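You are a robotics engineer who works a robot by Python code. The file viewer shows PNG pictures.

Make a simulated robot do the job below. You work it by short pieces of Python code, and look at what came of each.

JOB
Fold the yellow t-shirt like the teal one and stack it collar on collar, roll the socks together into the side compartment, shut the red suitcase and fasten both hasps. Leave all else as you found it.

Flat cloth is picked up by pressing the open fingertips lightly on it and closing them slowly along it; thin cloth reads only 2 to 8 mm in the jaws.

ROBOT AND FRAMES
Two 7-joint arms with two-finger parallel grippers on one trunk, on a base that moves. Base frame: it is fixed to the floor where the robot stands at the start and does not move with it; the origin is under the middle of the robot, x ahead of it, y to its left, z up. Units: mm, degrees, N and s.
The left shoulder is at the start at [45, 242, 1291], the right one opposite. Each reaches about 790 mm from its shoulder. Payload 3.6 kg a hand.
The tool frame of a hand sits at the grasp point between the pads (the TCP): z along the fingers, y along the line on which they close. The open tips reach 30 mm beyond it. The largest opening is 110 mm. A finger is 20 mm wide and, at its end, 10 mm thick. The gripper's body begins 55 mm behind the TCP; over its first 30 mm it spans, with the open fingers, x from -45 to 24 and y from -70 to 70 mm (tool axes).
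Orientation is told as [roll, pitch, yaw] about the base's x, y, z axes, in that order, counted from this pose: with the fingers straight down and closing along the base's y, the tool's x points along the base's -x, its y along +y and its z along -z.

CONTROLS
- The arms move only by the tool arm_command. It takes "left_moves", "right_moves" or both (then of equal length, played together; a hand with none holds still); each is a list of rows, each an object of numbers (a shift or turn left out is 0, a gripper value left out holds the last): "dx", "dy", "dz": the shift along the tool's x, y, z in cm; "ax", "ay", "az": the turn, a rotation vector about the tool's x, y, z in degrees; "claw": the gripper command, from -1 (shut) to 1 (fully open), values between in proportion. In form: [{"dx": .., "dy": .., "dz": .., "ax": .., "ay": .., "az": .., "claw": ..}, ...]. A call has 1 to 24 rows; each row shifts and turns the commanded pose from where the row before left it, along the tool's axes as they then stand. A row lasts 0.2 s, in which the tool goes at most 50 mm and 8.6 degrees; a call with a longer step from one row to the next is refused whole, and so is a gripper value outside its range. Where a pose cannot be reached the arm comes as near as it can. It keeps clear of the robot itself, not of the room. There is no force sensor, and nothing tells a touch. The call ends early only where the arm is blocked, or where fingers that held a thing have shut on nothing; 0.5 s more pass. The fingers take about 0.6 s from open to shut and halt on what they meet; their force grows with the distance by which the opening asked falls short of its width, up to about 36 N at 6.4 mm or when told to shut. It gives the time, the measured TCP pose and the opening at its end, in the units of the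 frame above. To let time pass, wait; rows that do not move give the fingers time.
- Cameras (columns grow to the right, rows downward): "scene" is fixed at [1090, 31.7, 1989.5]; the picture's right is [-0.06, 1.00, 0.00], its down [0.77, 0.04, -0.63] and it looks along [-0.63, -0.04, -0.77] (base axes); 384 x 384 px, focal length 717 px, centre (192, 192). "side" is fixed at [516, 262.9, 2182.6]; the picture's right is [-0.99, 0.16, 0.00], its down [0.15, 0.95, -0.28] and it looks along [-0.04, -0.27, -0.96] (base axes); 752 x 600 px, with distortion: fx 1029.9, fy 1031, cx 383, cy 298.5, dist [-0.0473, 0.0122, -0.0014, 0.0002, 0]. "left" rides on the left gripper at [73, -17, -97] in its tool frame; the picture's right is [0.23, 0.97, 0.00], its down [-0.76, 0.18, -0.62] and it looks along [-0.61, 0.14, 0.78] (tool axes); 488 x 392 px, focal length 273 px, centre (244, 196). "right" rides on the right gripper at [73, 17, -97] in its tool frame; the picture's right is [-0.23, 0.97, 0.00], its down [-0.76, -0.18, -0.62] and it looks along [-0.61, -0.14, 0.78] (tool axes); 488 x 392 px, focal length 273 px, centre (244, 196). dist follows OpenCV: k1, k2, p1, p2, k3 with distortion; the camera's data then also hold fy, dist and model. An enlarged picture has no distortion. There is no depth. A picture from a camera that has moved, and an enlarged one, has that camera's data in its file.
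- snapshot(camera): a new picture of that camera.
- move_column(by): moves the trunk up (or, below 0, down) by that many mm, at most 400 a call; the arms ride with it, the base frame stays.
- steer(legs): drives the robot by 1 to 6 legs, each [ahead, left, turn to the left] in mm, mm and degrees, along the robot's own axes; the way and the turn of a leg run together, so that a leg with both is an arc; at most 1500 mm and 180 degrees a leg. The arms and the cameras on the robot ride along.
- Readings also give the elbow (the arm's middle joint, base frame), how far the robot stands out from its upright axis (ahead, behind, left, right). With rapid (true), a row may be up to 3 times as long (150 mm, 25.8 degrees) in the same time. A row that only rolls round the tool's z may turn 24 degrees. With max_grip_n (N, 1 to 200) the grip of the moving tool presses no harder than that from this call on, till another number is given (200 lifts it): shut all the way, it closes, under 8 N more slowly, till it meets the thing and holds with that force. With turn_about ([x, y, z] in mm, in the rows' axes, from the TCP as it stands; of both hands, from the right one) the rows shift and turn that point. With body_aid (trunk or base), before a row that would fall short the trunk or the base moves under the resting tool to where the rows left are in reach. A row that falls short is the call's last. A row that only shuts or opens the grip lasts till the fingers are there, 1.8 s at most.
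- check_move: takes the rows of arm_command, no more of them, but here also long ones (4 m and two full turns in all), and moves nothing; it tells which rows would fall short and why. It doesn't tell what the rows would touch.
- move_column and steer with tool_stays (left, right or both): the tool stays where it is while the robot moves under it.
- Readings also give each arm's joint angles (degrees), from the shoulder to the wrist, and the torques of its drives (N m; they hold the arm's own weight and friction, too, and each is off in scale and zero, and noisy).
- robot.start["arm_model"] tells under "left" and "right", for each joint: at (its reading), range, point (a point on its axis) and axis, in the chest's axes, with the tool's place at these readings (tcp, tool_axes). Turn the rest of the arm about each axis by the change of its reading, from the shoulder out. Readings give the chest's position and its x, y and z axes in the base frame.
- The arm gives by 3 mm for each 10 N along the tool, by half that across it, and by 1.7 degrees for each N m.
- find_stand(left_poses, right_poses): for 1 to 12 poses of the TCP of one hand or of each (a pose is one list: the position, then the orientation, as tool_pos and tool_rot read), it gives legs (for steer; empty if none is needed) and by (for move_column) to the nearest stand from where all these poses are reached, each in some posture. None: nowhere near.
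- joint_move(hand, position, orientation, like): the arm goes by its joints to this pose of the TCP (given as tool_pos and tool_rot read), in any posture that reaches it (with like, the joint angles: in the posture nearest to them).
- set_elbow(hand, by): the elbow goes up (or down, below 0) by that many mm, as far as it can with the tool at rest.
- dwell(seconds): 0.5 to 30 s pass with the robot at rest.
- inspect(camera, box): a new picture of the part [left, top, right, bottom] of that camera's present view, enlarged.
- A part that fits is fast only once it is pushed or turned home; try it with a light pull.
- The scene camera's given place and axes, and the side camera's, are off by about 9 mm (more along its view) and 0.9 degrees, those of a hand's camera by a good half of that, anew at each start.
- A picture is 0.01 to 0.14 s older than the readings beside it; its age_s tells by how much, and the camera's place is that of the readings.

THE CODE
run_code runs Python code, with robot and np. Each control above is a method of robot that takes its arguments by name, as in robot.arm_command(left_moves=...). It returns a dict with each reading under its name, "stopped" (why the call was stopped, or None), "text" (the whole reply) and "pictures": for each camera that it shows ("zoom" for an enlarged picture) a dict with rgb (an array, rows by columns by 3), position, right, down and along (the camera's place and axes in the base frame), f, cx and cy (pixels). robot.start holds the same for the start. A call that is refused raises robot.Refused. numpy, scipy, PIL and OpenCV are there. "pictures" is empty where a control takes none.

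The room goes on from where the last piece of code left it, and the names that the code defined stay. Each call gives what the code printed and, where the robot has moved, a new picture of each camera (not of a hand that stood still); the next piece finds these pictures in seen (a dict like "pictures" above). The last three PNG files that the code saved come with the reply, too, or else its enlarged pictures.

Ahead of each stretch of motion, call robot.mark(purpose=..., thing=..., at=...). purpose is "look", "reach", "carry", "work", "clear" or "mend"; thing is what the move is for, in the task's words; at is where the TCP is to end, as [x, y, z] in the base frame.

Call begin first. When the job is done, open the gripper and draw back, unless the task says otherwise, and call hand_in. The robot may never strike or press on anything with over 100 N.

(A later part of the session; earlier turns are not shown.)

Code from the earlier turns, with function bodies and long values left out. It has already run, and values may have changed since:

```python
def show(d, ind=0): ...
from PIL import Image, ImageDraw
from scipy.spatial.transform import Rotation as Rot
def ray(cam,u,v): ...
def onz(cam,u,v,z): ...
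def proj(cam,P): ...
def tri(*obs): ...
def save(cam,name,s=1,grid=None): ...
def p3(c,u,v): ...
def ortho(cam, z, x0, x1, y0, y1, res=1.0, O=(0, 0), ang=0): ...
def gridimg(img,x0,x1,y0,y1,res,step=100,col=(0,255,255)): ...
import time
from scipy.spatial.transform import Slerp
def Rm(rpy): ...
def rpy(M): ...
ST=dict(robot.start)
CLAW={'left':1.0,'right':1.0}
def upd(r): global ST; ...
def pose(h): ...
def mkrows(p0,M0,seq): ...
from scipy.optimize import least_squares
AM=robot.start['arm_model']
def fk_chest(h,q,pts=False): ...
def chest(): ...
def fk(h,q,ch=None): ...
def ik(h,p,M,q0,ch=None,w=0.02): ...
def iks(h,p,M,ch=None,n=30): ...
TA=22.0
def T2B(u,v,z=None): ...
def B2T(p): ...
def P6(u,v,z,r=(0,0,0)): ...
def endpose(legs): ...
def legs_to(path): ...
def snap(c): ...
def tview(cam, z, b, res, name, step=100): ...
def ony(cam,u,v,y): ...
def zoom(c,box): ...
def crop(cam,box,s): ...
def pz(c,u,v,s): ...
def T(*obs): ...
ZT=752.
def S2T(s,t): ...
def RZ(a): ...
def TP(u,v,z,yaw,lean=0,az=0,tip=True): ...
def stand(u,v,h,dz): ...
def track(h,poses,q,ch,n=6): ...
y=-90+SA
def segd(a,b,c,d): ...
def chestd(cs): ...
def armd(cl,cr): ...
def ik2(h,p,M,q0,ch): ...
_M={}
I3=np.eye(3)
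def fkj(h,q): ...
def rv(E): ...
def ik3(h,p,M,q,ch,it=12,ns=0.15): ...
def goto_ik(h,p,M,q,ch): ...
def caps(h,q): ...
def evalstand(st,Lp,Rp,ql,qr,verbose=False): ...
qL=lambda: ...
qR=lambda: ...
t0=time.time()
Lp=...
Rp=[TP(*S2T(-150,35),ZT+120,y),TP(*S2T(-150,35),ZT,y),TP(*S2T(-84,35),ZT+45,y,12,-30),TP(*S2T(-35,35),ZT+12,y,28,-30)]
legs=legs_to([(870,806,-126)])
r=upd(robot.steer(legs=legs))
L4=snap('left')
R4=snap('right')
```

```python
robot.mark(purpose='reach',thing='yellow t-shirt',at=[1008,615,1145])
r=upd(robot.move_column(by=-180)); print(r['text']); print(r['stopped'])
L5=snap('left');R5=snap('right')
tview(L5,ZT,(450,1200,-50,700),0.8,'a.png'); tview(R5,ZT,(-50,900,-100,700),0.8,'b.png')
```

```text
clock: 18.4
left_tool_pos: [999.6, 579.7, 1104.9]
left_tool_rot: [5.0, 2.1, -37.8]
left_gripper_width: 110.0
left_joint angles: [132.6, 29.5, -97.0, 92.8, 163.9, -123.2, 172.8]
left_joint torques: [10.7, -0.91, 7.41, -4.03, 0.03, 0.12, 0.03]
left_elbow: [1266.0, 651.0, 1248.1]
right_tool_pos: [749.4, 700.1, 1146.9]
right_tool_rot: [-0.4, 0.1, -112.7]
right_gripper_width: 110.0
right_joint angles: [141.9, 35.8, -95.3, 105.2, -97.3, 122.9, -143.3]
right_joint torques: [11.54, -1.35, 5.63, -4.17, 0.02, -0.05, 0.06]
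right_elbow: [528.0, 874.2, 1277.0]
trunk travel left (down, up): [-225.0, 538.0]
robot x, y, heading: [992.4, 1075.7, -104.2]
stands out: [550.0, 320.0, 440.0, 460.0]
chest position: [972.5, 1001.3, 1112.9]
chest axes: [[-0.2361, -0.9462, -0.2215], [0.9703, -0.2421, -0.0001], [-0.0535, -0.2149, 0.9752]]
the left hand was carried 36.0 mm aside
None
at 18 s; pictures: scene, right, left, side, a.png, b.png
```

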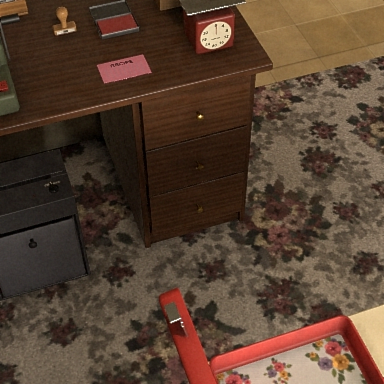

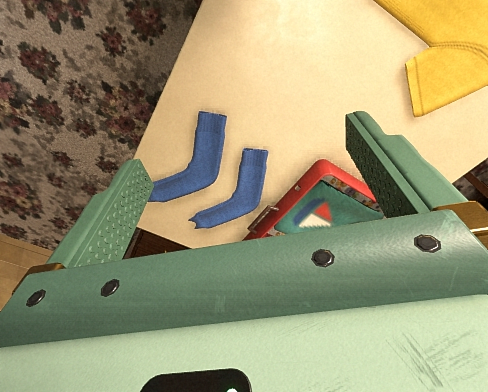

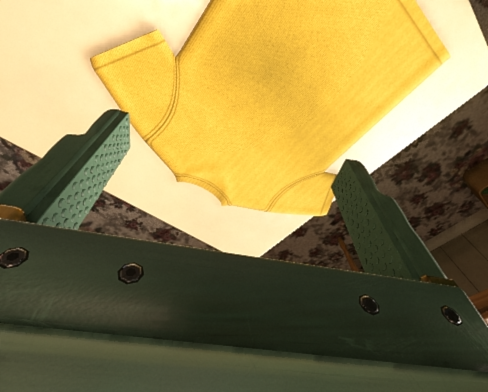

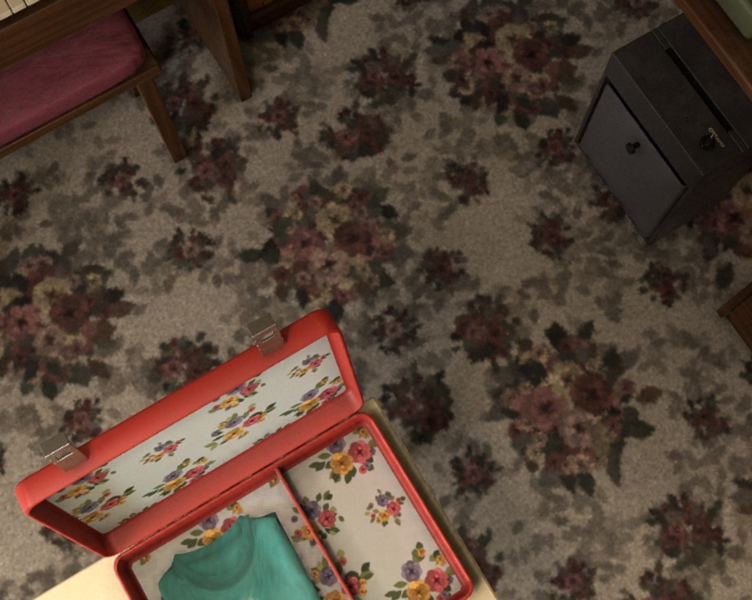

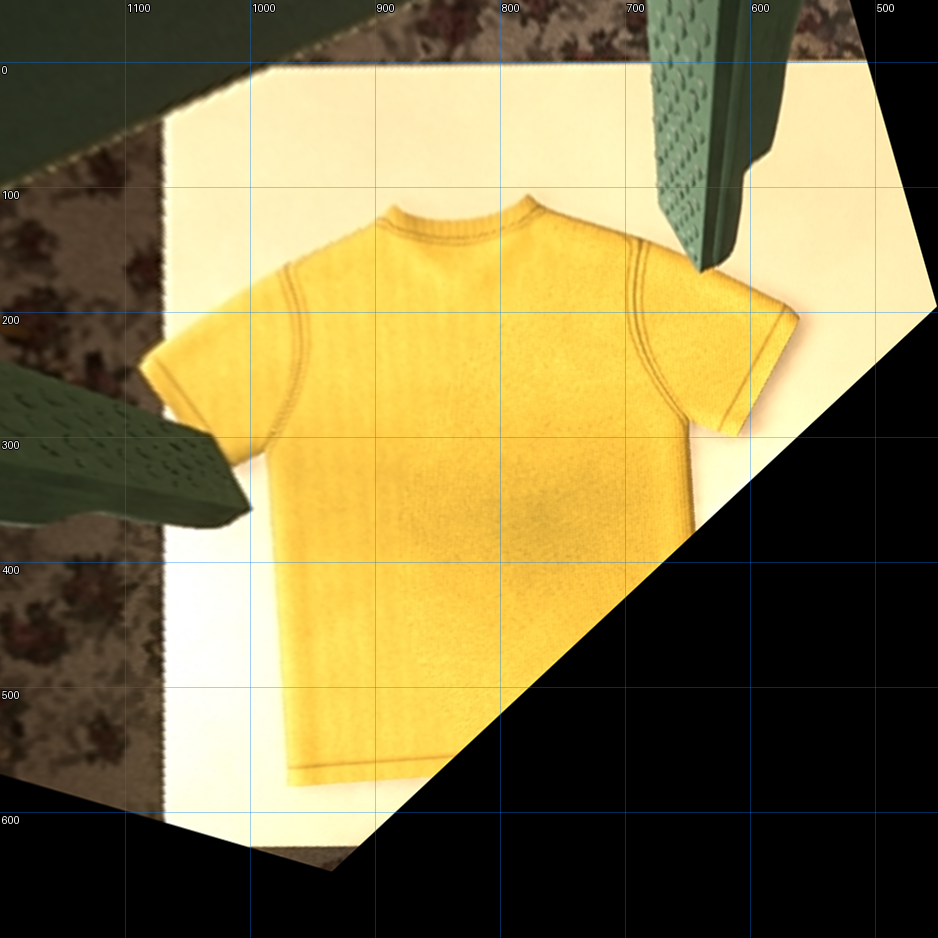

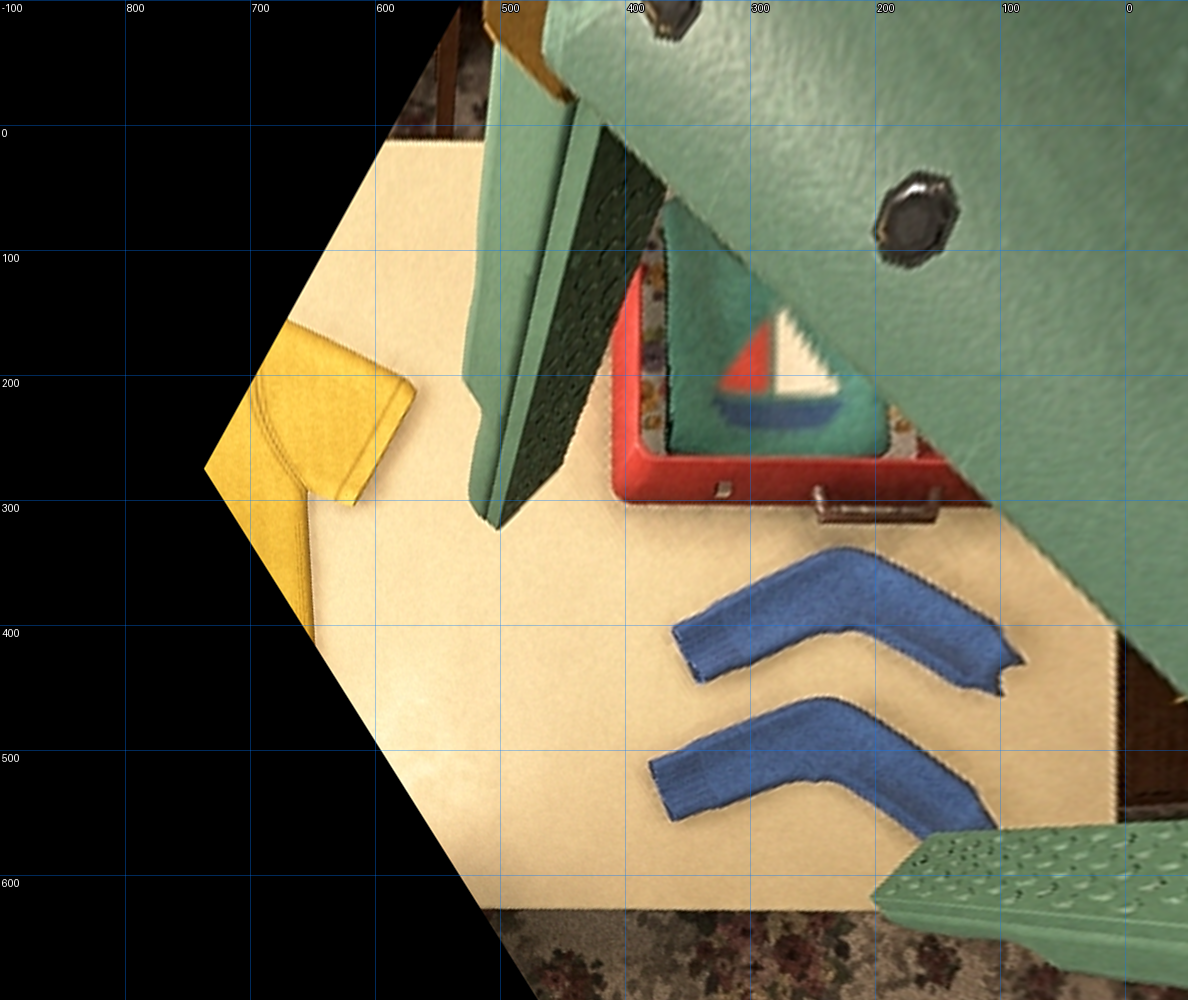

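```python
from scipy.interpolate import PchipInterpolator, CubicSpline
SH0=np.array([800.,567.]); SA=4.0; y=-90+SA
def cl(w): return w/55.-1
CMD={}
def plan(L=None,R=None,v=44,w=7.6,start=None,ramp=1.5,n=None,smooth='pchip'):
    """L,R: lists of (p,M[,opening mm]); returns rows and end poses"""
    W={h:x for h,x in (('left',L),('right',R)) if x}
    start=start or {}
    P={};Ms={};C={}
    for h,x in W.items():
        p0,M0=start.get(h) or pose(h)
        P[h]=np.array([p0]+[a[0] for a in x]); Ms[h]=Rot.from_matrix([M0]+[a[1] for a in x])
        c=[CLAW[h]]
        for a in x: c.append(cl(a[2]) if len(a)>2 and a[2] is not None else c[-1])
        C[h]=np.array(c)
    K=len(next(iter(W.values()))); vs=np.broadcast_to(v,(K,))
    seg=np.array([max(max(np.linalg.norm(P[h][i+1]-P[h][i])/vs[i],np.degrees((Ms[h][i+1]*Ms[h][i].inv()).magnitude())/w,0.3) for h in W) for i in range(K)])
    kn=np.r_[0,np.cumsum(seg)]
    N=n or int(np.ceil(kn[-1]+ramp))
    while True:
        tt=np.linspace(0,N,20*N+1); vel=np.minimum(1,np.minimum(tt,N-tt)/max(ramp,1e-3)+1e-6); s=np.r_[0,np.cumsum((vel[1:]+vel[:-1])/2)]; s=np.clip(s[::20]/s[-1]*kn[-1],0,kn[-1])[1:]
        rows={};ok=True
        for h in W:
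            f=PchipInterpolator(kn,P[h]) if smooth=='pchip' else CubicSpline(kn,P[h],bc_type='natural')
            sl=Slerp(kn,Ms[h]); cc=np.interp(s,kn,C[h]); ch_=np.ptp(C[h])>1e-6
            rows[h]=mkrows(P[h][0],Ms[h][0].as_matrix(),[(f(a),sl(a).as_matrix(),c if ch_ else None) for a,c in zip(s,cc)])
            for r_ in rows[h]:
                if np.linalg.norm([r_['dx'],r_['dy'],r_['dz']])>4.95 or np.linalg.norm([r_['ax'],r_['ay'],r_['az']])>8.55: ok=False
        if ok: break
        N+=1
    return dict(rows=rows,end={h:(P[h][-1],Ms[h][-1].as_matrix()) for h in W},claw={h:C[h][-1] for h in W},n=N)
def cat(*pls):
    out=dict(rows={},end={},claw={},n=sum(p['n'] for p in pls))
    for h in ('left','right'):
        if any(h in p['rows'] for p in pls):
            out['rows'][h]=sum([p['rows'].get(h,[{'dx':0.} for _ in range(p['n'])]) for p in pls],[])
    for p in pls: out['end'].update(p['end']); out['claw'].update(p['claw'])
    return out
def chk(pl):
    t=robot.check_move(**{h+'_moves':r_[:24] for h,r_ in pl['rows'].items()})['text']; print(pl['n'],'rows:',t); return t
def chkwp(L=None,R=None):
    kw={}
    for h,x in (('left',L),('right',R)):
        if x: kw[h+'_moves']=mkrows(*pose(h),[(a[0],a[1],None) for a in x])
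    t=robot.check_move(**kw)['text']; print(t); return t
def tip(h):
    p,M=pose(h); return B2T(p+30*M[:,2])
def rep():
    for h in ('left','right'):
        p,M=pose(h); e=(p-CMD[h][0]) if h in CMD else None
        print(h,'tip',tip(h),'rot',rpy(RZ(-TA)@M),'w',ST[h+'_gripper_width'],'q',np.round(ST[h+'_joint angles']).astype(int),'err',e)
def run(pl,quiet=False,**kw):
    for i in range(0,pl['n'],24):
        r=upd(robot.arm_command(**{h+'_moves':r_[i:i+24] for h,r_ in pl['rows'].items()},**kw))
        extra=[l for l in r['text'].split('\n') if not l.startswith(('left_','right_','trunk','robot x','stands','chest','clock'))]
        if r['stopped'] or extra: print('!!',r['stopped'],extra)
        if r['stopped']: break
    CMD.update(pl['end']); CLAW.update(pl['claw'])
    if not quiet: rep()
    return r
def mark(purpose,thing,p): robot.mark(purpose=purpose,thing=thing,at=[round(float(x),1) for x in p])
Lp=[TP(*S2T(-208,300),ZT+70,y),TP(*S2T(-208,300),ZT,y),TP(*S2T(-84,300),ZT+100,y,15,0),TP(*S2T(25,300),ZT+12,y,35,0)]
Rp=[TP(*S2T(-150,35),ZT+70,y),TP(*S2T(-150,35),ZT,y),TP(*S2T(-84,35),ZT+45,y,12,-30),TP(*S2T(-35,35),ZT+12,y,28,-30)]
chkwp(Lp,Rp)
_stand0=stand
stand=lambda *a: chest()
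print(evalstand((),Lp,Rp,qL(),qR(),True))
```

```text
every row is in reach
[ 98.  20. -95.  72. 118. -99. 122.] 0.0 [ 108.   13. -108.  119. -119.   87. -139.] 0.0 chest 84 arms 138
[ 90.  18. -95.  67. 110. -92. 117.] 0.0 [ 100.   11. -114.  115. -127.   82. -136.] 0.0 chest 100 arms 138
[ 96.  55. -89. 111. 108. -85. 121.] 0.0 [ 104.   -8. -109.  108. -121.   99. -136.] 0.0 chest 44 arms 100
[ 71.  82. -89. 119.  94. -38.  82.] 0.0 [  82.  -23. -105.   85. -156.  141. -162.] 0.0 chest 39 arms 90
err 0 0 margin 25 0 chest 39 arms 90
at 18 s; pictures: scene, side
```

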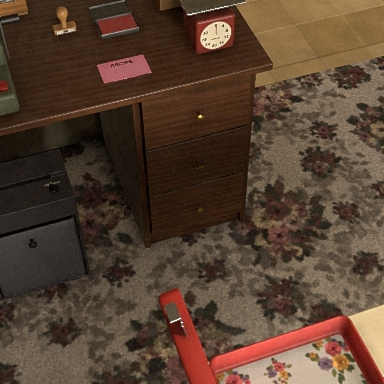

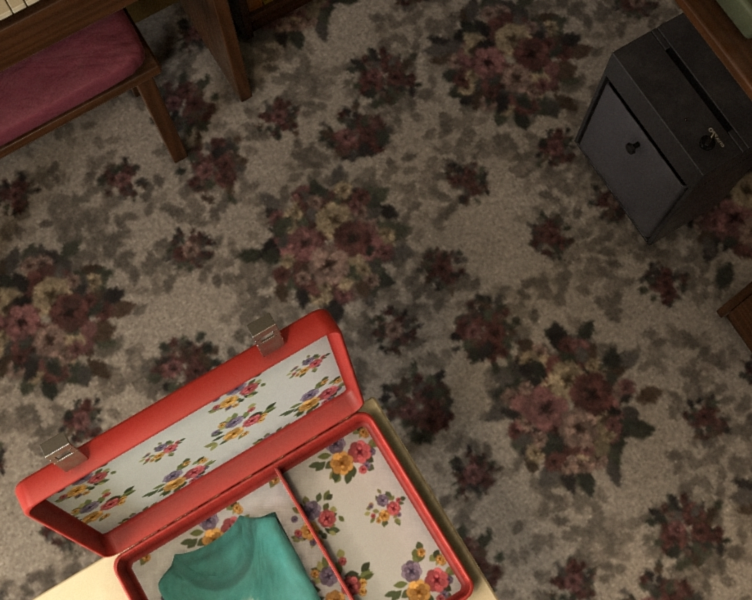

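```python
a=TP(*S2T(-208,300),ZT+45,y); b=TP(*S2T(-148,35),ZT+45,y)
a1=TP(*S2T(-200,296),ZT+130,y+6); b1=TP(*S2T(-160,45),ZT+130,y-5)
pl=plan([(*a1,45),(*a,36)],[(*b1,45),(*b,32)]); t=chk(pl)
if 'every row' in t:
    mark('reach','yellow t-shirt',a[0]); r=run(pl)
    L6=snap('left');R6=snap('right')
    save(L6,'a.png',2); save(R6,'b.png',2)
```

```text
10 rows: every row is in reach
!! None ["left joints allow a turn about the tool's z of: [300.0, -70.0]", "right joints allow a turn about the tool's z of: [340.0, -40.0]"]
left tip [612.6 253.5 795.3] rot [ -0.3   0.1 -85.8] w 35.0 q [ 95  20 -95  71 115 -96 121] err [-0.7  0.  -1.7]
right tip [654.7 522.4 796. ] rot [  0.5   0.3 -86. ] w 33.7 q [ 105   12 -110  118 -122   85 -138] err [-0.5  0.3 -1. ]
at 22 s; pictures: scene, right, left, side, a.png, b.png
```

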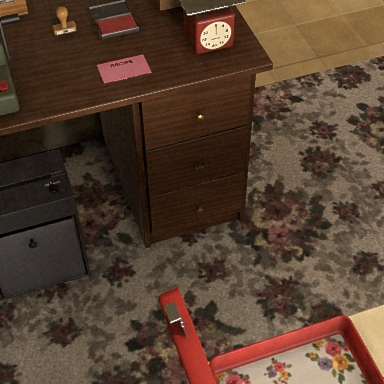

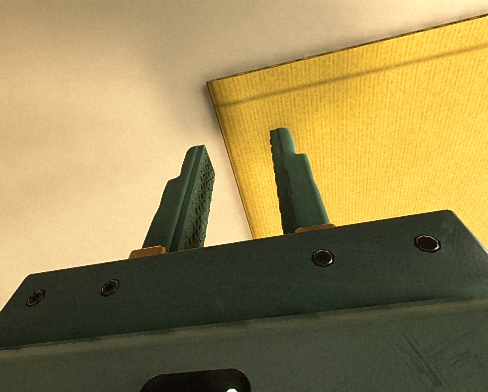

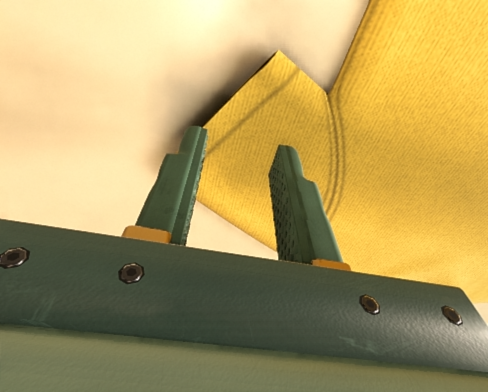

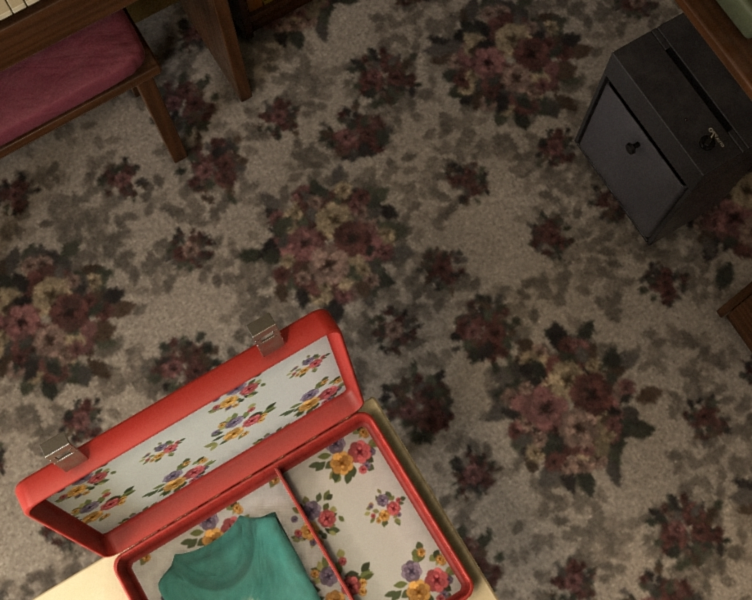

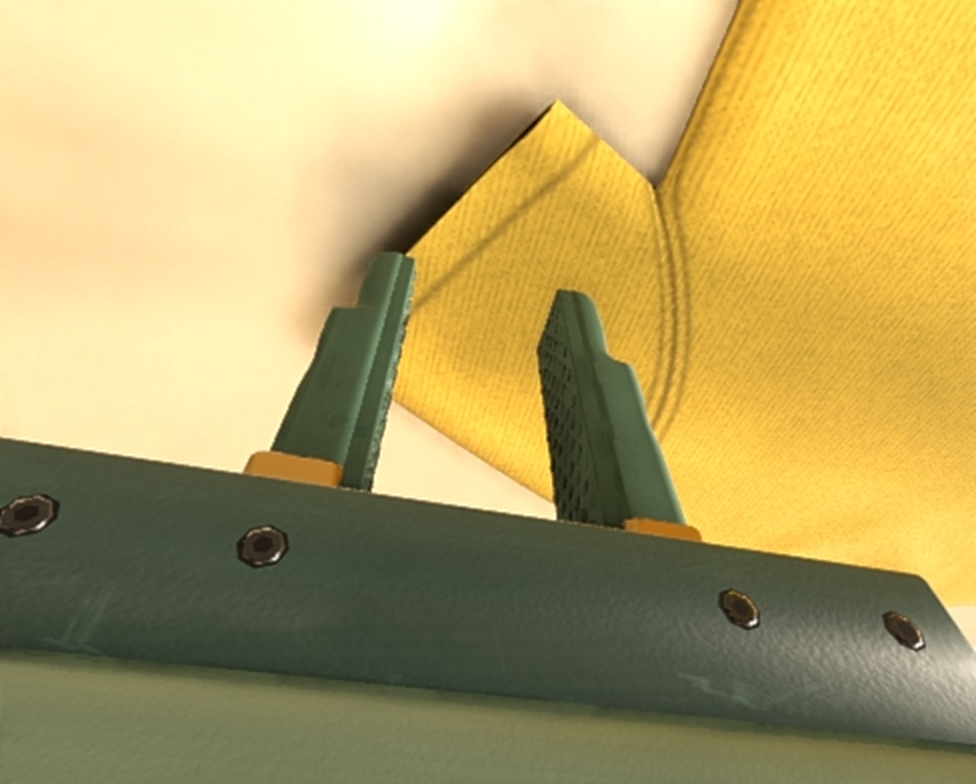

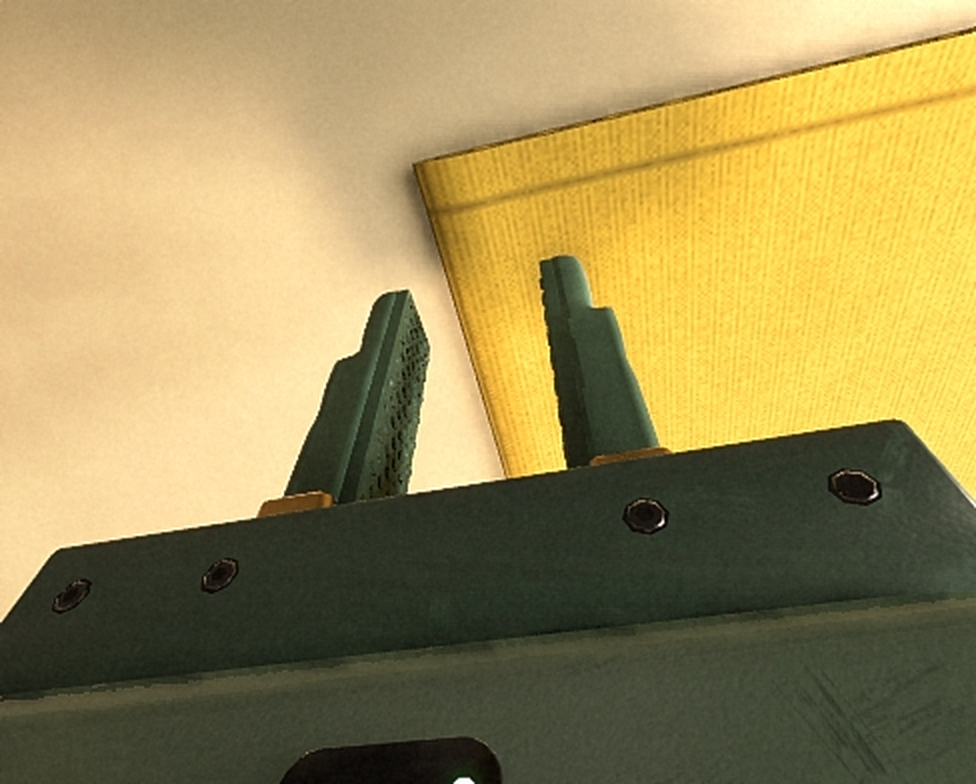

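```python
def camtool(cam,p,M):
    return dict(position=M.T@(np.array(cam['position'])-p),right=M.T@cam['right'],down=M.T@cam['down'],along=M.T@cam['along'],f=cam['f'],cx=cam['cx'],cy=cam['cy'])
CT={'left':camtool(L6,*pose('left')),'right':camtool(R6,*pose('right'))}
print(CT)
OB={'left':[((10,-55,30),388,341,3),((-10,-55,30),392,455,3),((10,55,30),1033,481,3),((-10,55,30),995,562,3),((10,-17.5,30),414,259,2),((10,17.5,30),558,291,2),((-10,17.5,30),537,346,2)],
'right':[((10,-55,30),418,477,3),((-10,-55,30),463,557,3),((10,55,30),1038,346,3),((-10,55,30),1038,452,3),((10,-16.85,30),409,290,2),((-10,-16.85,30),430,348,2),((10,16.85,30),540,262,2)]}
def adj(c,x):
    A=np.array([c['right'],c['down'],c['along']]).T; A=A@Rot.from_rotvec(np.radians(x[3:6])).as_matrix()
    B=np.array([c['right'],c['down'],c['along']]).T
    d=dict(c); d.update(position=np.array(c['position'])+B@x[:3],right=A[:,0],down=A[:,1],along=A[:,2]); return d
for h in OB:
    for P,u,v,s in OB[h]: print(h,P,proj(CT[h],P),np.array([(u+.5)/s-.5,(v+.5)/s-.5]))
    f=lambda x: np.r_[np.concatenate([proj(adj(CT[h],x),np.array(P)*[x[6],1,1])-[(u+.5)/s-.5,(v+.5)/s-.5] for P,u,v,s in OB[h]])/0.7,x[:3]/3,x[3:6]/0.4,(x[6]-1)/0.2]
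    s_=least_squares(f,np.r_[np.zeros(6),1.]); print(h,np.round(s_.x,2).tolist(),s_.fun[:14]*0.7)
```

```text
{'left': {'position': array([ 73.7, -16.7, -96.6]), 'right': array([ 0.2,  1. , -0. ]), 'down': array([-0.8,  0.2, -0.6]), 'along': array([-0.6,  0.1,  0.8]), 'f': 272.8, 'cx': 244.0, 'cy': 196.0}, 'right': {'position': array([ 72.7,  17.8, -96.9]), 'right': array([-0.2,  1. ,  0. ]), 'down': array([-0.8, -0.2, -0.6]), 'along': array([-0.6, -0.1,  0.8]), 'f': 272.8, 'cx': 244.0, 'cy': 196.0}}
left (10, -55, 30) [137.2 119.5] [129.  113.3]
left (-10, -55, 30) [137.6 154.7] [130.3 151.3]
left (10, 55, 30) [346.2 163.3] [344. 160.]
left (-10, 55, 30) [330.8 191.8] [331.3 187. ]
left (10, -17.5, 30) [213.8 135.5] [206.8 129.2]
left (10, 17.5, 30) [280.1 149.4] [278.8 145.2]
left (-10, 17.5, 30) [269.3 180. ] [268.2 172.8]
left [1.56, 1.71, 4.77, -0.11, 0.07, 0.34, 0.94] [-0.1  0.8 -0.1 -2.2  1.6 -1.3 -0.7 -0.2  1.8  1.3 -1.5 -0.6 -1.2  2.1]
right (10, -55, 30) [139.4 162.2] [139.  158.7]
right (-10, -55, 30) [155.1 190.8] [154.  185.3]
right (10, 55, 30) [348.5 117.9] [345.7 115. ]
right (-10, 55, 30) [348.3 153.3] [345.7 150.3]
right (10, -16.85, 30) [206.7 147.9] [204.2 144.8]
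right (-10, -16.85, 30) [217.7 178.7] [214.8 173.8]
right (10, 16.85, 30) [270.6 134.4] [269.8 130.8]
right [1.25, 1.82, -1.06, -0.16, -0.03, -0.36, 0.96] [-0.5 -0.4 -0.5  0.6  0.1  0.3 -0.  -0.9  1.  -0.4  1.   0.4 -1.1  0.5]
at 22 s; pictures: none, as the robot has not moved
```

```python
CX={'left':np.array([1.56,1.71,4.77,-0.11,0.07,0.34]),'right':np.array([1.25,1.82,-1.06,-0.16,-0.03,-0.36])}
def fx(cam,h): return adj(cam,CX[h])
def look(h): return fx(snap(h),h)
def zoomf(h,box): return fx(zoom(h,box),h)
def foot(im,b,res,p,M,w,col=(255,0,0)):
    d=ImageDraw.Draw(im)
    for sg in (-1,1):
        pts=[B2T(p+M@np.array([x,sg*yy,30])) for x,yy in ((10,w/2),(-10,w/2),(-10,w/2+10),(10,w/2+10),(10,w/2))]
        d.line([((b[1]-q[0])/res,(q[1]-b[2])/res) for q in pts],fill=col,width=2)
L6c,R6c,L5c,R5c,L4c,R4c=fx(L6,'left'),fx(R6,'right'),fx(L5,'left'),fx(R5,'right'),fx(L4,'left'),fx(R4,'right')
print('armpit',T(pz(L6c,655,186,2),(L5c,175.5,57)),T(pz(L6c,655,186,2),(L4c,195.5,35)))
print('cuff',T(pz(L6c,557,100,2),(L5c,158,30)),T(pz(L6c,557,100,2),(L4c,184,12.5)))
b=(540,720,170,330); im=tview(L6c,ZT+2,b,0.25,None,20); foot(im,b,0.25,*pose('left'),35); im.save('a.png')
b=(590,770,440,600); im=tview(R6c,ZT+2,b,0.25,None,20); foot(im,b,0.25,*pose('right'),33.7); im.save('b.png')
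tview(L5c,ZT+2,(500,1150,50,650),0.7,'c.png')
```

```text
armpit (array([655.4, 287.2, 758.1]), [0.4, 0.4]) (array([659.3, 284.5, 748. ]), [0.0, 0.0])
cuff (array([619.3, 300.3, 762.2]), [0.3, 0.3]) (array([619.2, 301.4, 760.8]), [1.7, 1.7])
at 22 s; pictures: a.png, b.png, c.png
```

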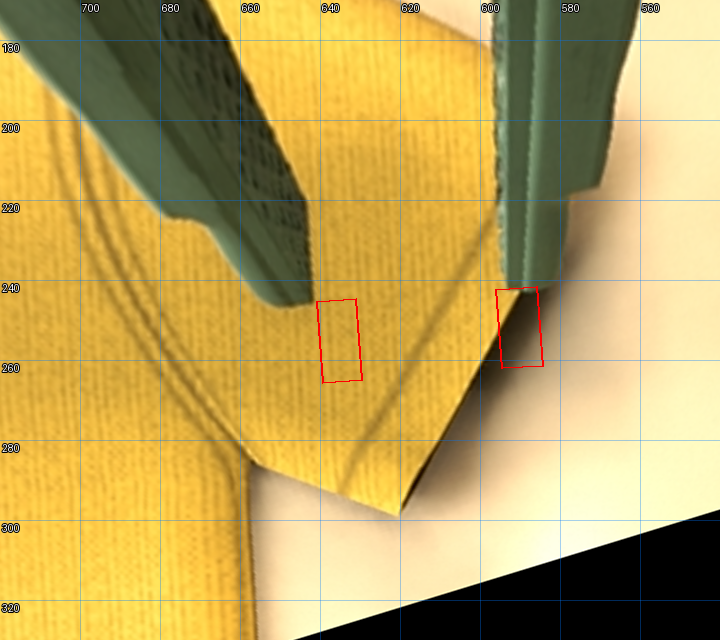

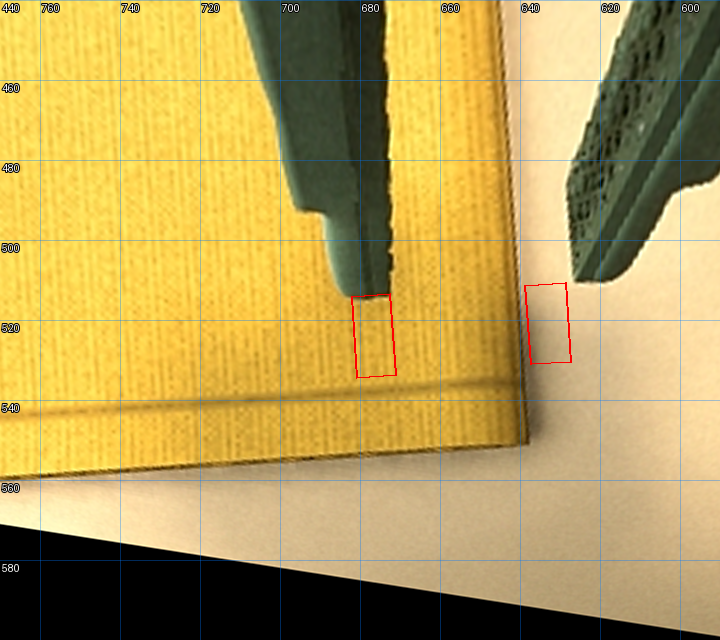

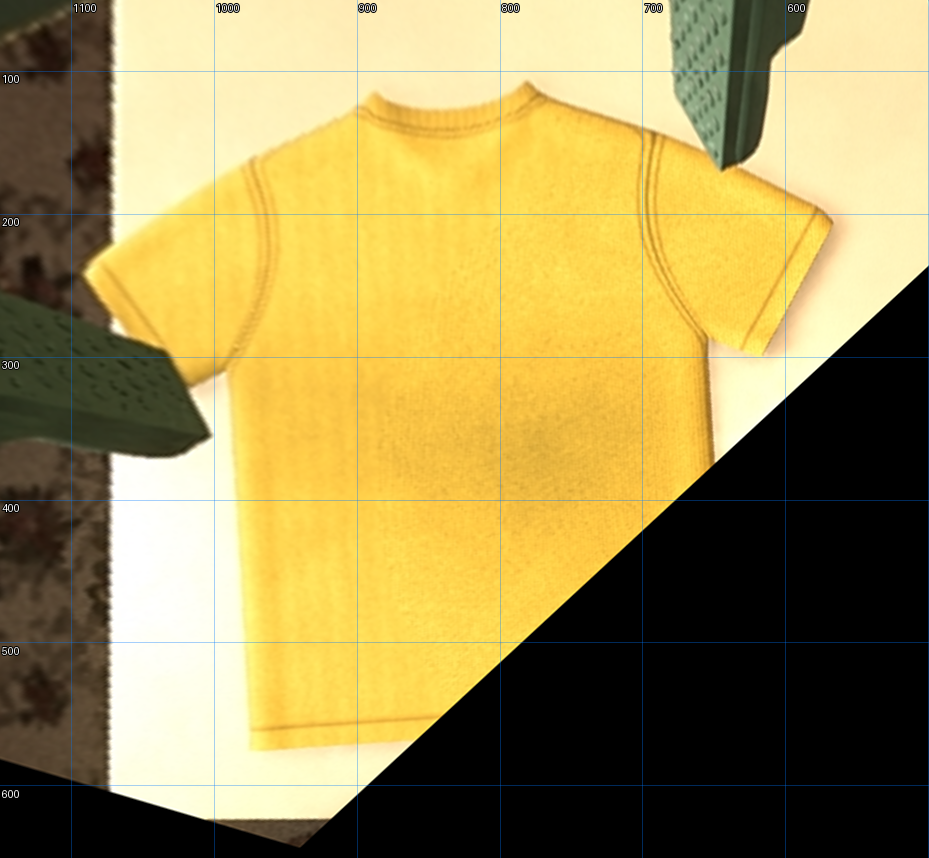

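```python
SH0=np.array([806.5,563.]); SA=4.0
a=TP(*S2T(-211,309),753,y); b=TP(*S2T(-147,32),753,y)
a1=TP(*S2T(-211,309),768,y); b1=TP(*S2T(-147,32),768,y)
print(ST['left_joint torques'],ST['right_joint torques'])
pl=plan([a1,a],[b1,b],v=[20,8]); mark('reach','yellow t-shirt',a[0]); r=run(pl)
print(ST['left_joint torques'],ST['right_joint torques'])
def both(s=2):
    global LL,RR
    LL,RR=look('left'),look('right')
    W=Image.new('RGB',(976*s,392*s))
    for i,c in enumerate((LL,RR)): W.paste(Image.fromarray(c['rgb']).resize((488*s,392*s),Image.LANCZOS),(488*s*i,0))
    W.save('both.png')
def tips(name='tips.png'):
    W=Image.new('RGB',(1464,588))
    for i,h in enumerate(('left','right')): W.paste(Image.fromarray(zoom(h,[160,80,330,216])['rgb']).resize((732,588),Image.LANCZOS),(732*i,0))
    W.save(name)
tips()
```

```text
[14.01, 0.25, 7.59, 0.12, 0.06, -0.01, 0.11] [13.21, 0.47, 6.58, -0.28, 0.08, 0.03, 0.05]
!! None ["left joints allow a turn about the tool's z of: [290.0, -60.0]", "right joints allow a turn about the tool's z of: [330.0, -50.0]"]
left tip [617.6 240.4 760.7] rot [  0.   -0.3 -86.4] w 35.0 q [ 91  19 -95  65 111 -93 115] err [-0.2  0.5  7.7]
right tip [663.5 520.9 760.1] rot [  0.1  -0.5 -85.9] w 30.4 q [ 101    9 -113  115 -126   82 -135] err [1.1 0.8 7.1]
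[8.01, -0.61, 2.77, 0.12, 0.24, 0.31, 0.08] [8.36, 0.12, 1.42, -0.59, -0.09, -0.07, 0.03]
at 23 s; pictures: scene, right, left, side, tips.png
```

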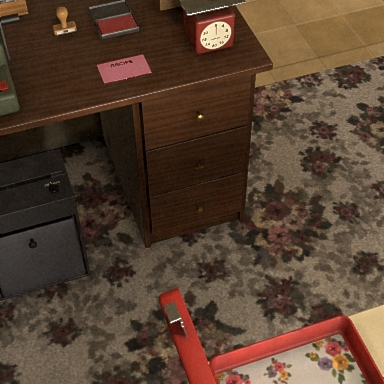

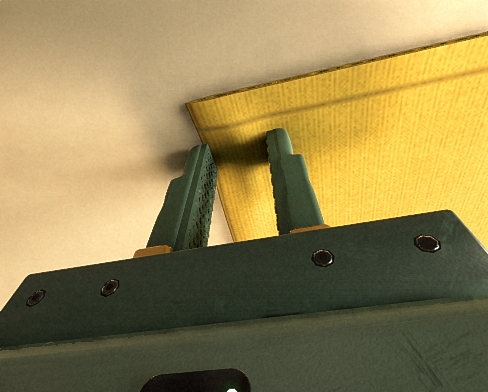

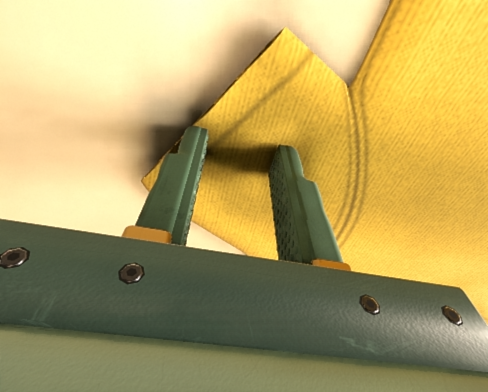

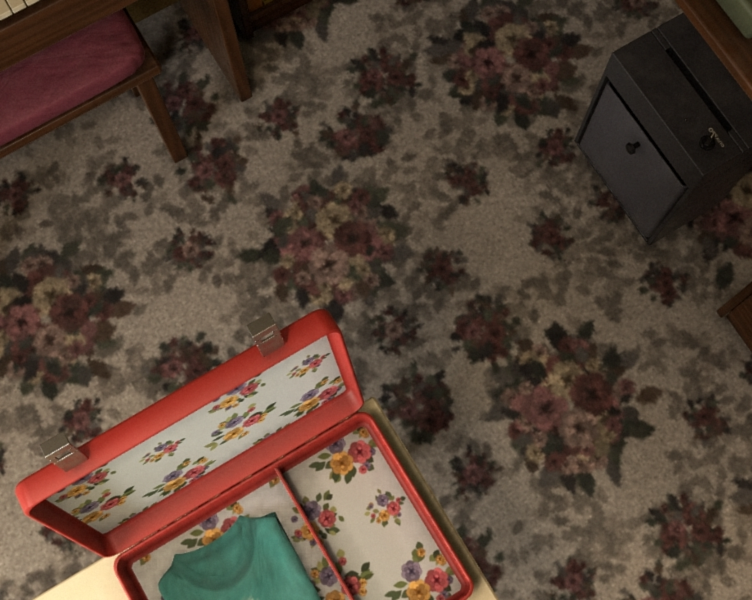

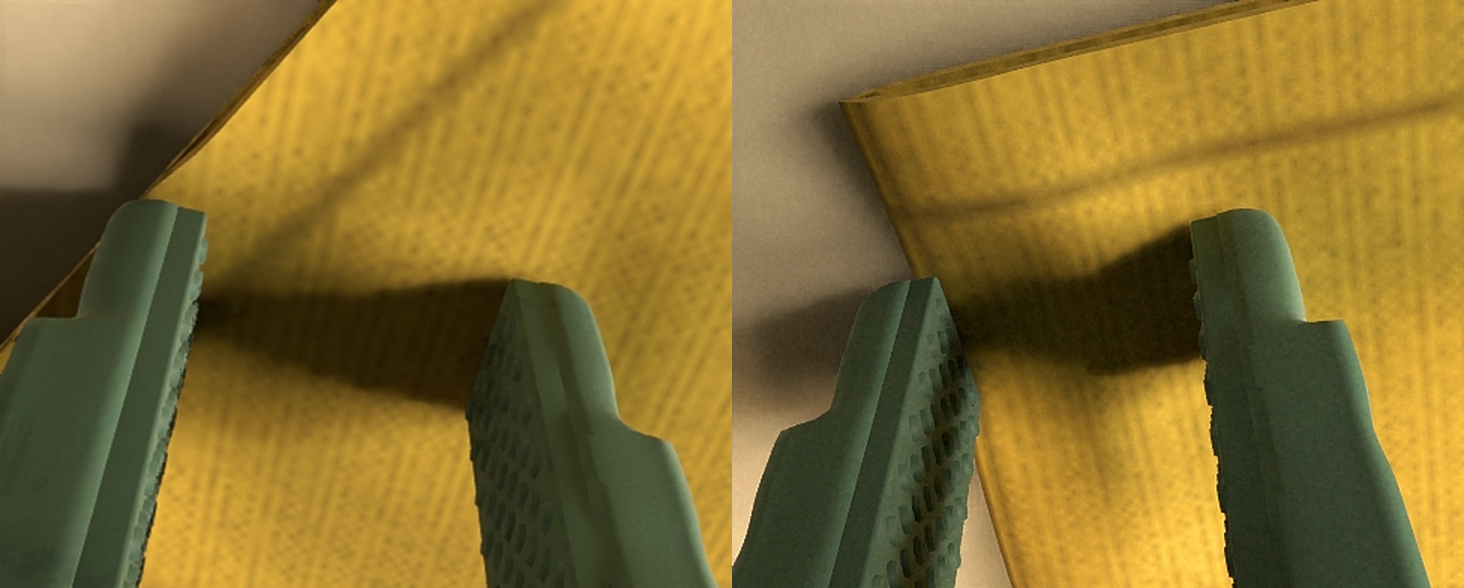

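```python
ZT=759.
mark('reach','yellow t-shirt',a[0]+[0,0,4.5])
r=upd(robot.arm_command(left_moves=[dict(dz=-0.45)],right_moves=[dict(dz=-0.4)]))
CMD['left']=(CMD['left'][0]+[0,0,4.5],CMD['left'][1]); CMD['right']=(CMD['right'][0]+[0,0,4.0],CMD['right'][1])
rep(); print(ST['left_joint torques'],ST['right_joint torques'])
```

```text
left tip [617.5 240.4 761. ] rot [  0.2  -0.1 -86.4] w 35.0 q [ 91  19 -95  66 111 -94 116] err [-0.3  0.3  3.5]
right tip [663.3 520.8 760.3] rot [  0.   -0.4 -85.9] w 30.6 q [ 101    9 -113  115 -126   82 -135] err [1.  0.6 3.3]
[11.36, -0.77, 5.8, -0.47, -0.07, 0.16, 0.04] [11.29, 0.11, 3.49, -1.04, -0.1, 0.28, 0.02]
at 24 s; pictures: scene, side
```

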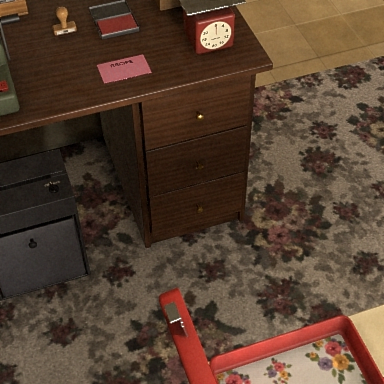

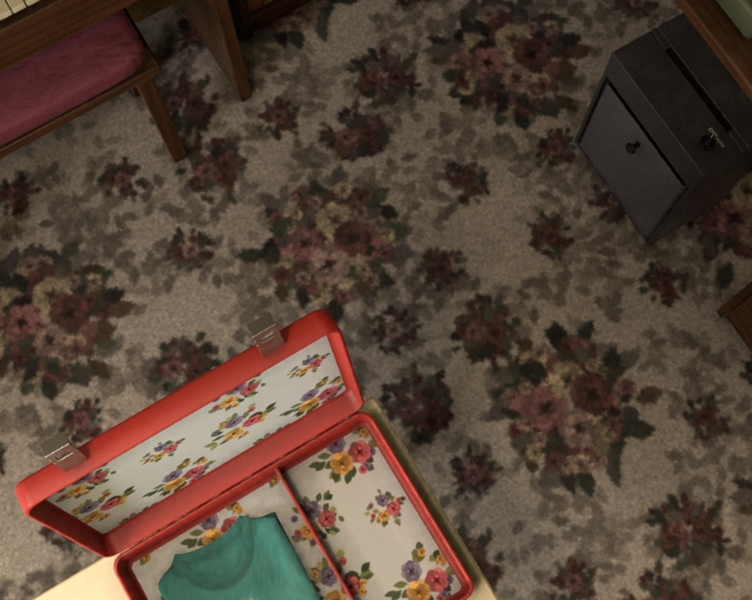

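```python
def pinch(spec,n=6):
    """spec: hand -> (opening now, shift along tool y in mm)"""
    rows={};end={}
    for h,(w0,sh) in spec.items():
        ws=np.linspace(w0,0,n+1)[1:]
        rows[h]=[dict(dy=sh/10/n,claw=float(cl(w))) for w in ws]+[dict(dx=0.,claw=-1.)]
        p,M=CMD[h]; end[h]=(p+M[:,1]*sh,M)
    return dict(rows=rows,end=end,claw={h:-1. for h in spec},n=n+1)
pl=pinch({'left':(35,14),'right':(30.5,12)})
mark('work','yellow t-shirt',pl['end']['left'][0]); r=run(pl); tips()
```

```text
!! None ["left joints allow a turn about the tool's z of: [290.0, -60.0]", "right joints allow a turn about the tool's z of: [330.0, -50.0]"]
left tip [630.9 241.7 761.4] rot [ -0.2   0.  -86.2] w 4.4 q [ 91  22 -95  70 110 -93 117] err [-0.8  0.5  3.9]
right tip [673.1 521.4 760.7] rot [ -0.6  -0.4 -86. ] w 4.4 q [ 101    7 -113  115 -127   83 -133] err [-0.6 -0.3  3.7]
at 26 s; pictures: scene, right, left, side, tips.png
```

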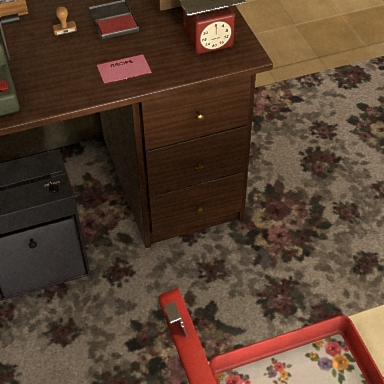

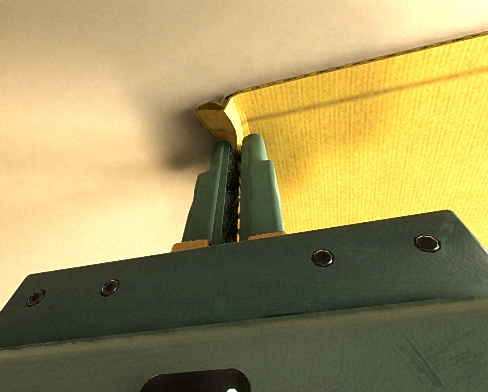

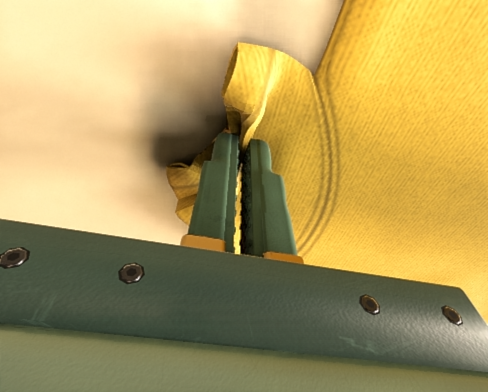

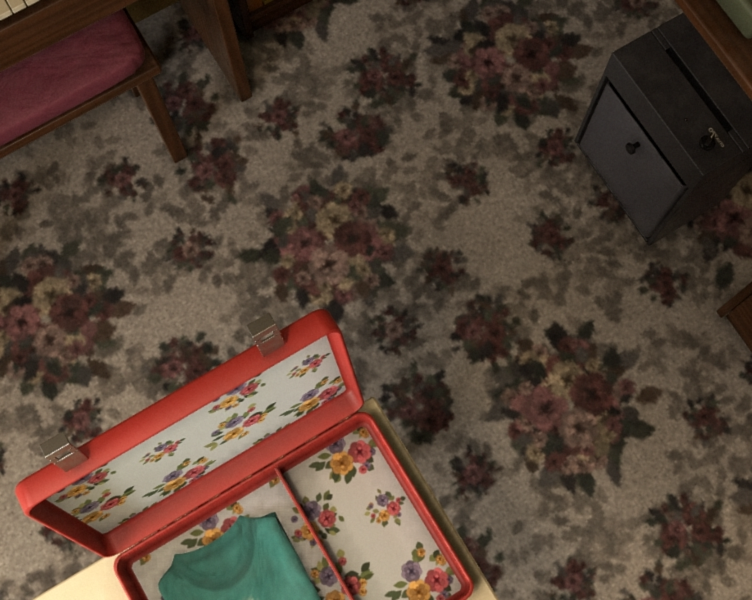

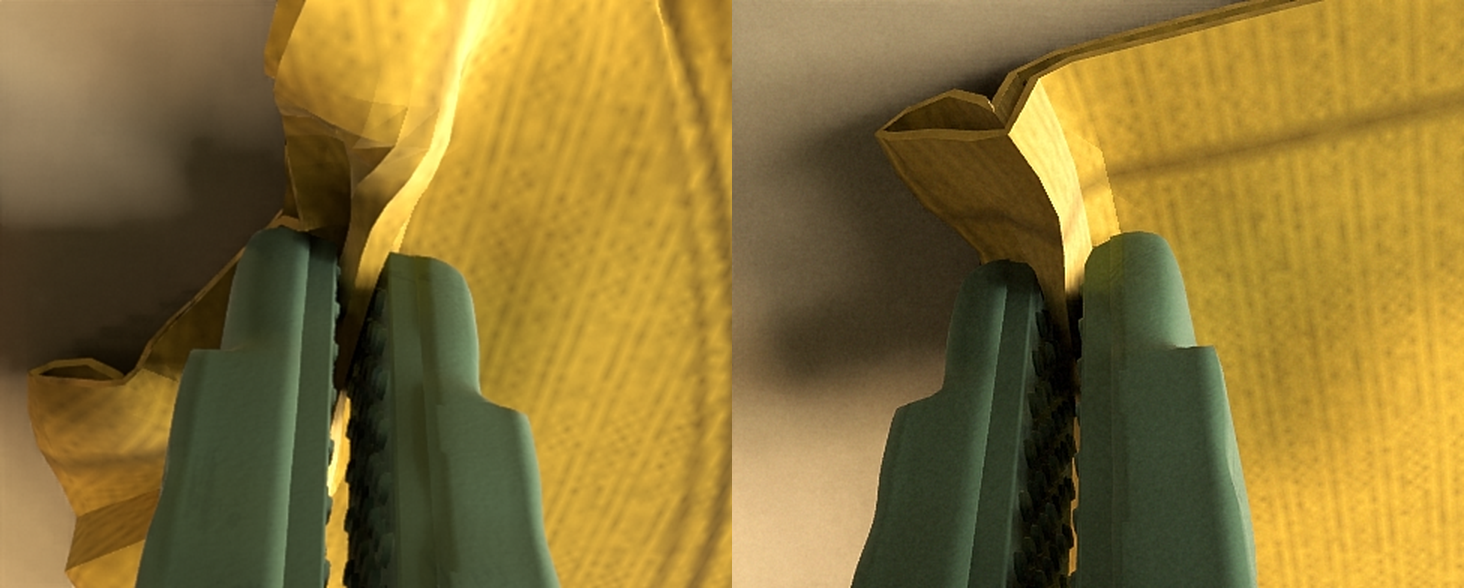

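```python
Lp=[TP(*S2T(-168,309),ZT+52,y,3,0),TP(*S2T(-100,309),ZT+92,y,14,0),TP(*S2T(-25,309),ZT+70,y,28,0),TP(*S2T(23,309),ZT+16,y,38,0)]
Rp=[TP(*S2T(-123,32),ZT+24,y,3,-20),TP(*S2T(-92,32),ZT+42,y,11,-20),TP(*S2T(-60,32),ZT+35,y,20,-20),TP(*S2T(-38,32),ZT+15,y,27,-20)]
pl=plan(Lp,Rp,v=24,w=5,start=CMD,smooth='cubic'); t=chk(pl)
if 'every row' in t:
    mark('work','yellow t-shirt',Lp[-1][0]); r=run(pl); both()
```

```text
15 rows: right hand would fall short: row 9, 10, 11, 12, 13, 14 (row 9: the arm would meet the robot's body; short by 9.0 mm and 2.0 degrees; the last pose is in reach with the trunk moved by 50.0 mm; with body_aid the robot looks for a place from which the rows are in reach)
at 26 s; pictures: scene, side
```

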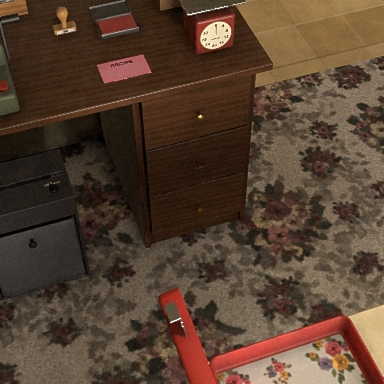

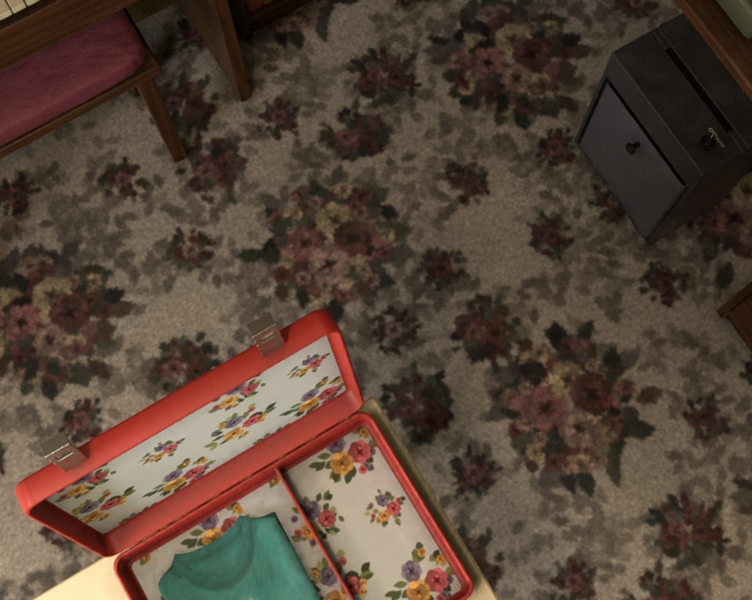

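```python
for az,ln in ((-35,28),(-45,30),(-55,30),(-60,24),(-45,20)):
    Rp=[TP(*S2T(-123,32),ZT+24,y,ln*.2,az),TP(*S2T(-92,32),ZT+42,y,ln*.5,az),TP(*S2T(-60,32),ZT+35,y,ln*.8,az),TP(*S2T(-38,32),ZT+16,y,ln,az)]
    pl=plan(Lp,Rp,v=24,w=5,start=CMD,smooth='cubic'); print(az,ln,end=' '); t=chk(pl)
```

```text
-35 28 15 rows: every row is in reach
-45 30 15 rows: every row is in reach
-55 30 15 rows: every row is in reach
-60 24 15 rows: every row is in reach
-45 20 15 rows: every row is in reach
at 26 s; pictures: scene, side
```

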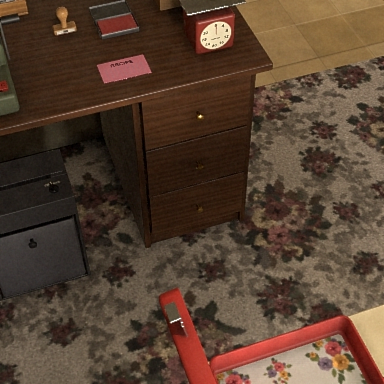

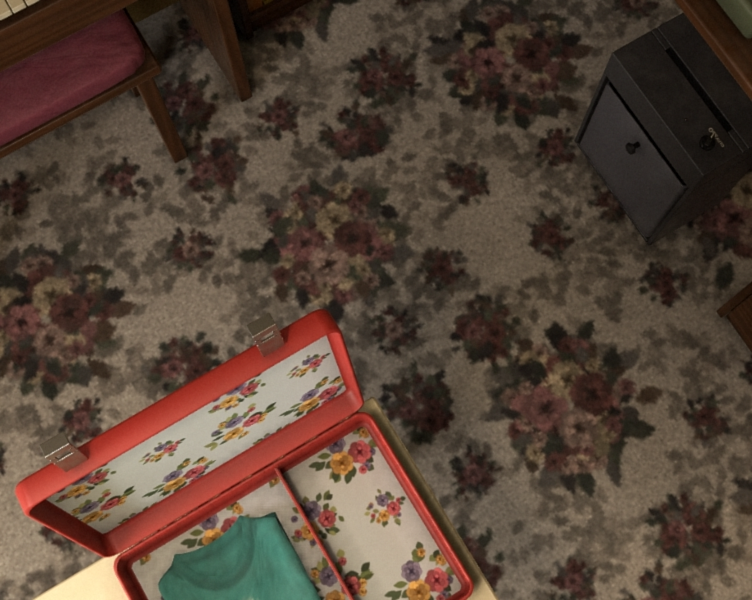

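```python
az,ln=-36,28
Rp=[TP(*S2T(-123,32),ZT+24,y,ln*.2,az),TP(*S2T(-92,32),ZT+42,y,ln*.5,az),TP(*S2T(-60,32),ZT+35,y,ln*.8,az),TP(*S2T(-38,32),ZT+16,y,ln,az)]
pl=plan(Lp,Rp,v=24,w=5,start=CMD,smooth='cubic'); t=chk(pl)
if 'every row' in t:
    mark('work','yellow t-shirt',Lp[-1][0]); r=run(pl); both()
def T2S(u,v):
    c,sn=np.cos(np.radians(SA)),np.sin(np.radians(SA)); d=np.array([u,v])-SH0; return np.array([d@[c,sn],d@[sn,-c]])
def sview(cam,z,b,res,name=None,step=50):
    # shirt frame: s to the left, collar up; b=(s0,s1,t0,t1)
    img=ortho(cam,z,-b[1],-b[0],b[2],b[3],res,T2B(*SH0),TA+SA+180)
    im=Image.fromarray(img); d=ImageDraw.Draw(im,'RGBA')
    for s in np.arange(np.ceil(b[0]/step)*step,b[1],step):
        x=(b[1]-s)/res; d.line([(x,0),(x,im.height)],fill=(0,120,255,70)); d.text((x+2,2),str(int(s)),fill=(255,255,255),stroke_width=1,stroke_fill=(0,0,0))
    for t in np.arange(np.ceil(b[2]/step)*step,b[3],step):
        yy=(b[3]-t)/res; d.line([(0,yy),(im.width,yy)],fill=(0,120,255,70)); d.text((2,yy+2),str(int(t)),fill=(255,255,255),stroke_width=1,stroke_fill=(0,0,0))
    if name: im.save(name)
    return im
def side2(a,b,name):
    W=Image.new('RGB',(a.width+b.width+6,max(a.height,b.height))); W.paste(a,(0,0)); W.paste(b,(a.width+6,0)); W.save(name)
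side2(sview(LL,ZT+5,(-200,200,-50,500),0.6),sview(RR,ZT+5,(-200,200,-50,500),0.6),'s.png')
```

```text
15 rows: every row is in reach
!! None ["left joints allow a turn about the tool's z of: [240.0, -100.0]", "right joints allow a turn about the tool's z of: [340.0, -10.0]"]
left tip [851.1 255.9 776.3] rot [-37.6   2.6 -87.1] w 4.2 q [ 71  84 -88 117 103 -36  71] err [ 0.2 -0.6  1.4]
right tip [771.4 528.8 774.8] rot [-22.4  17.6 -89.7] w 4.4 q [  84  -24 -103   84 -151  141 -163] err [ 0.5  0.5 -0.3]
at 30 s; pictures: scene, right, left, side, both.png, s.png
```

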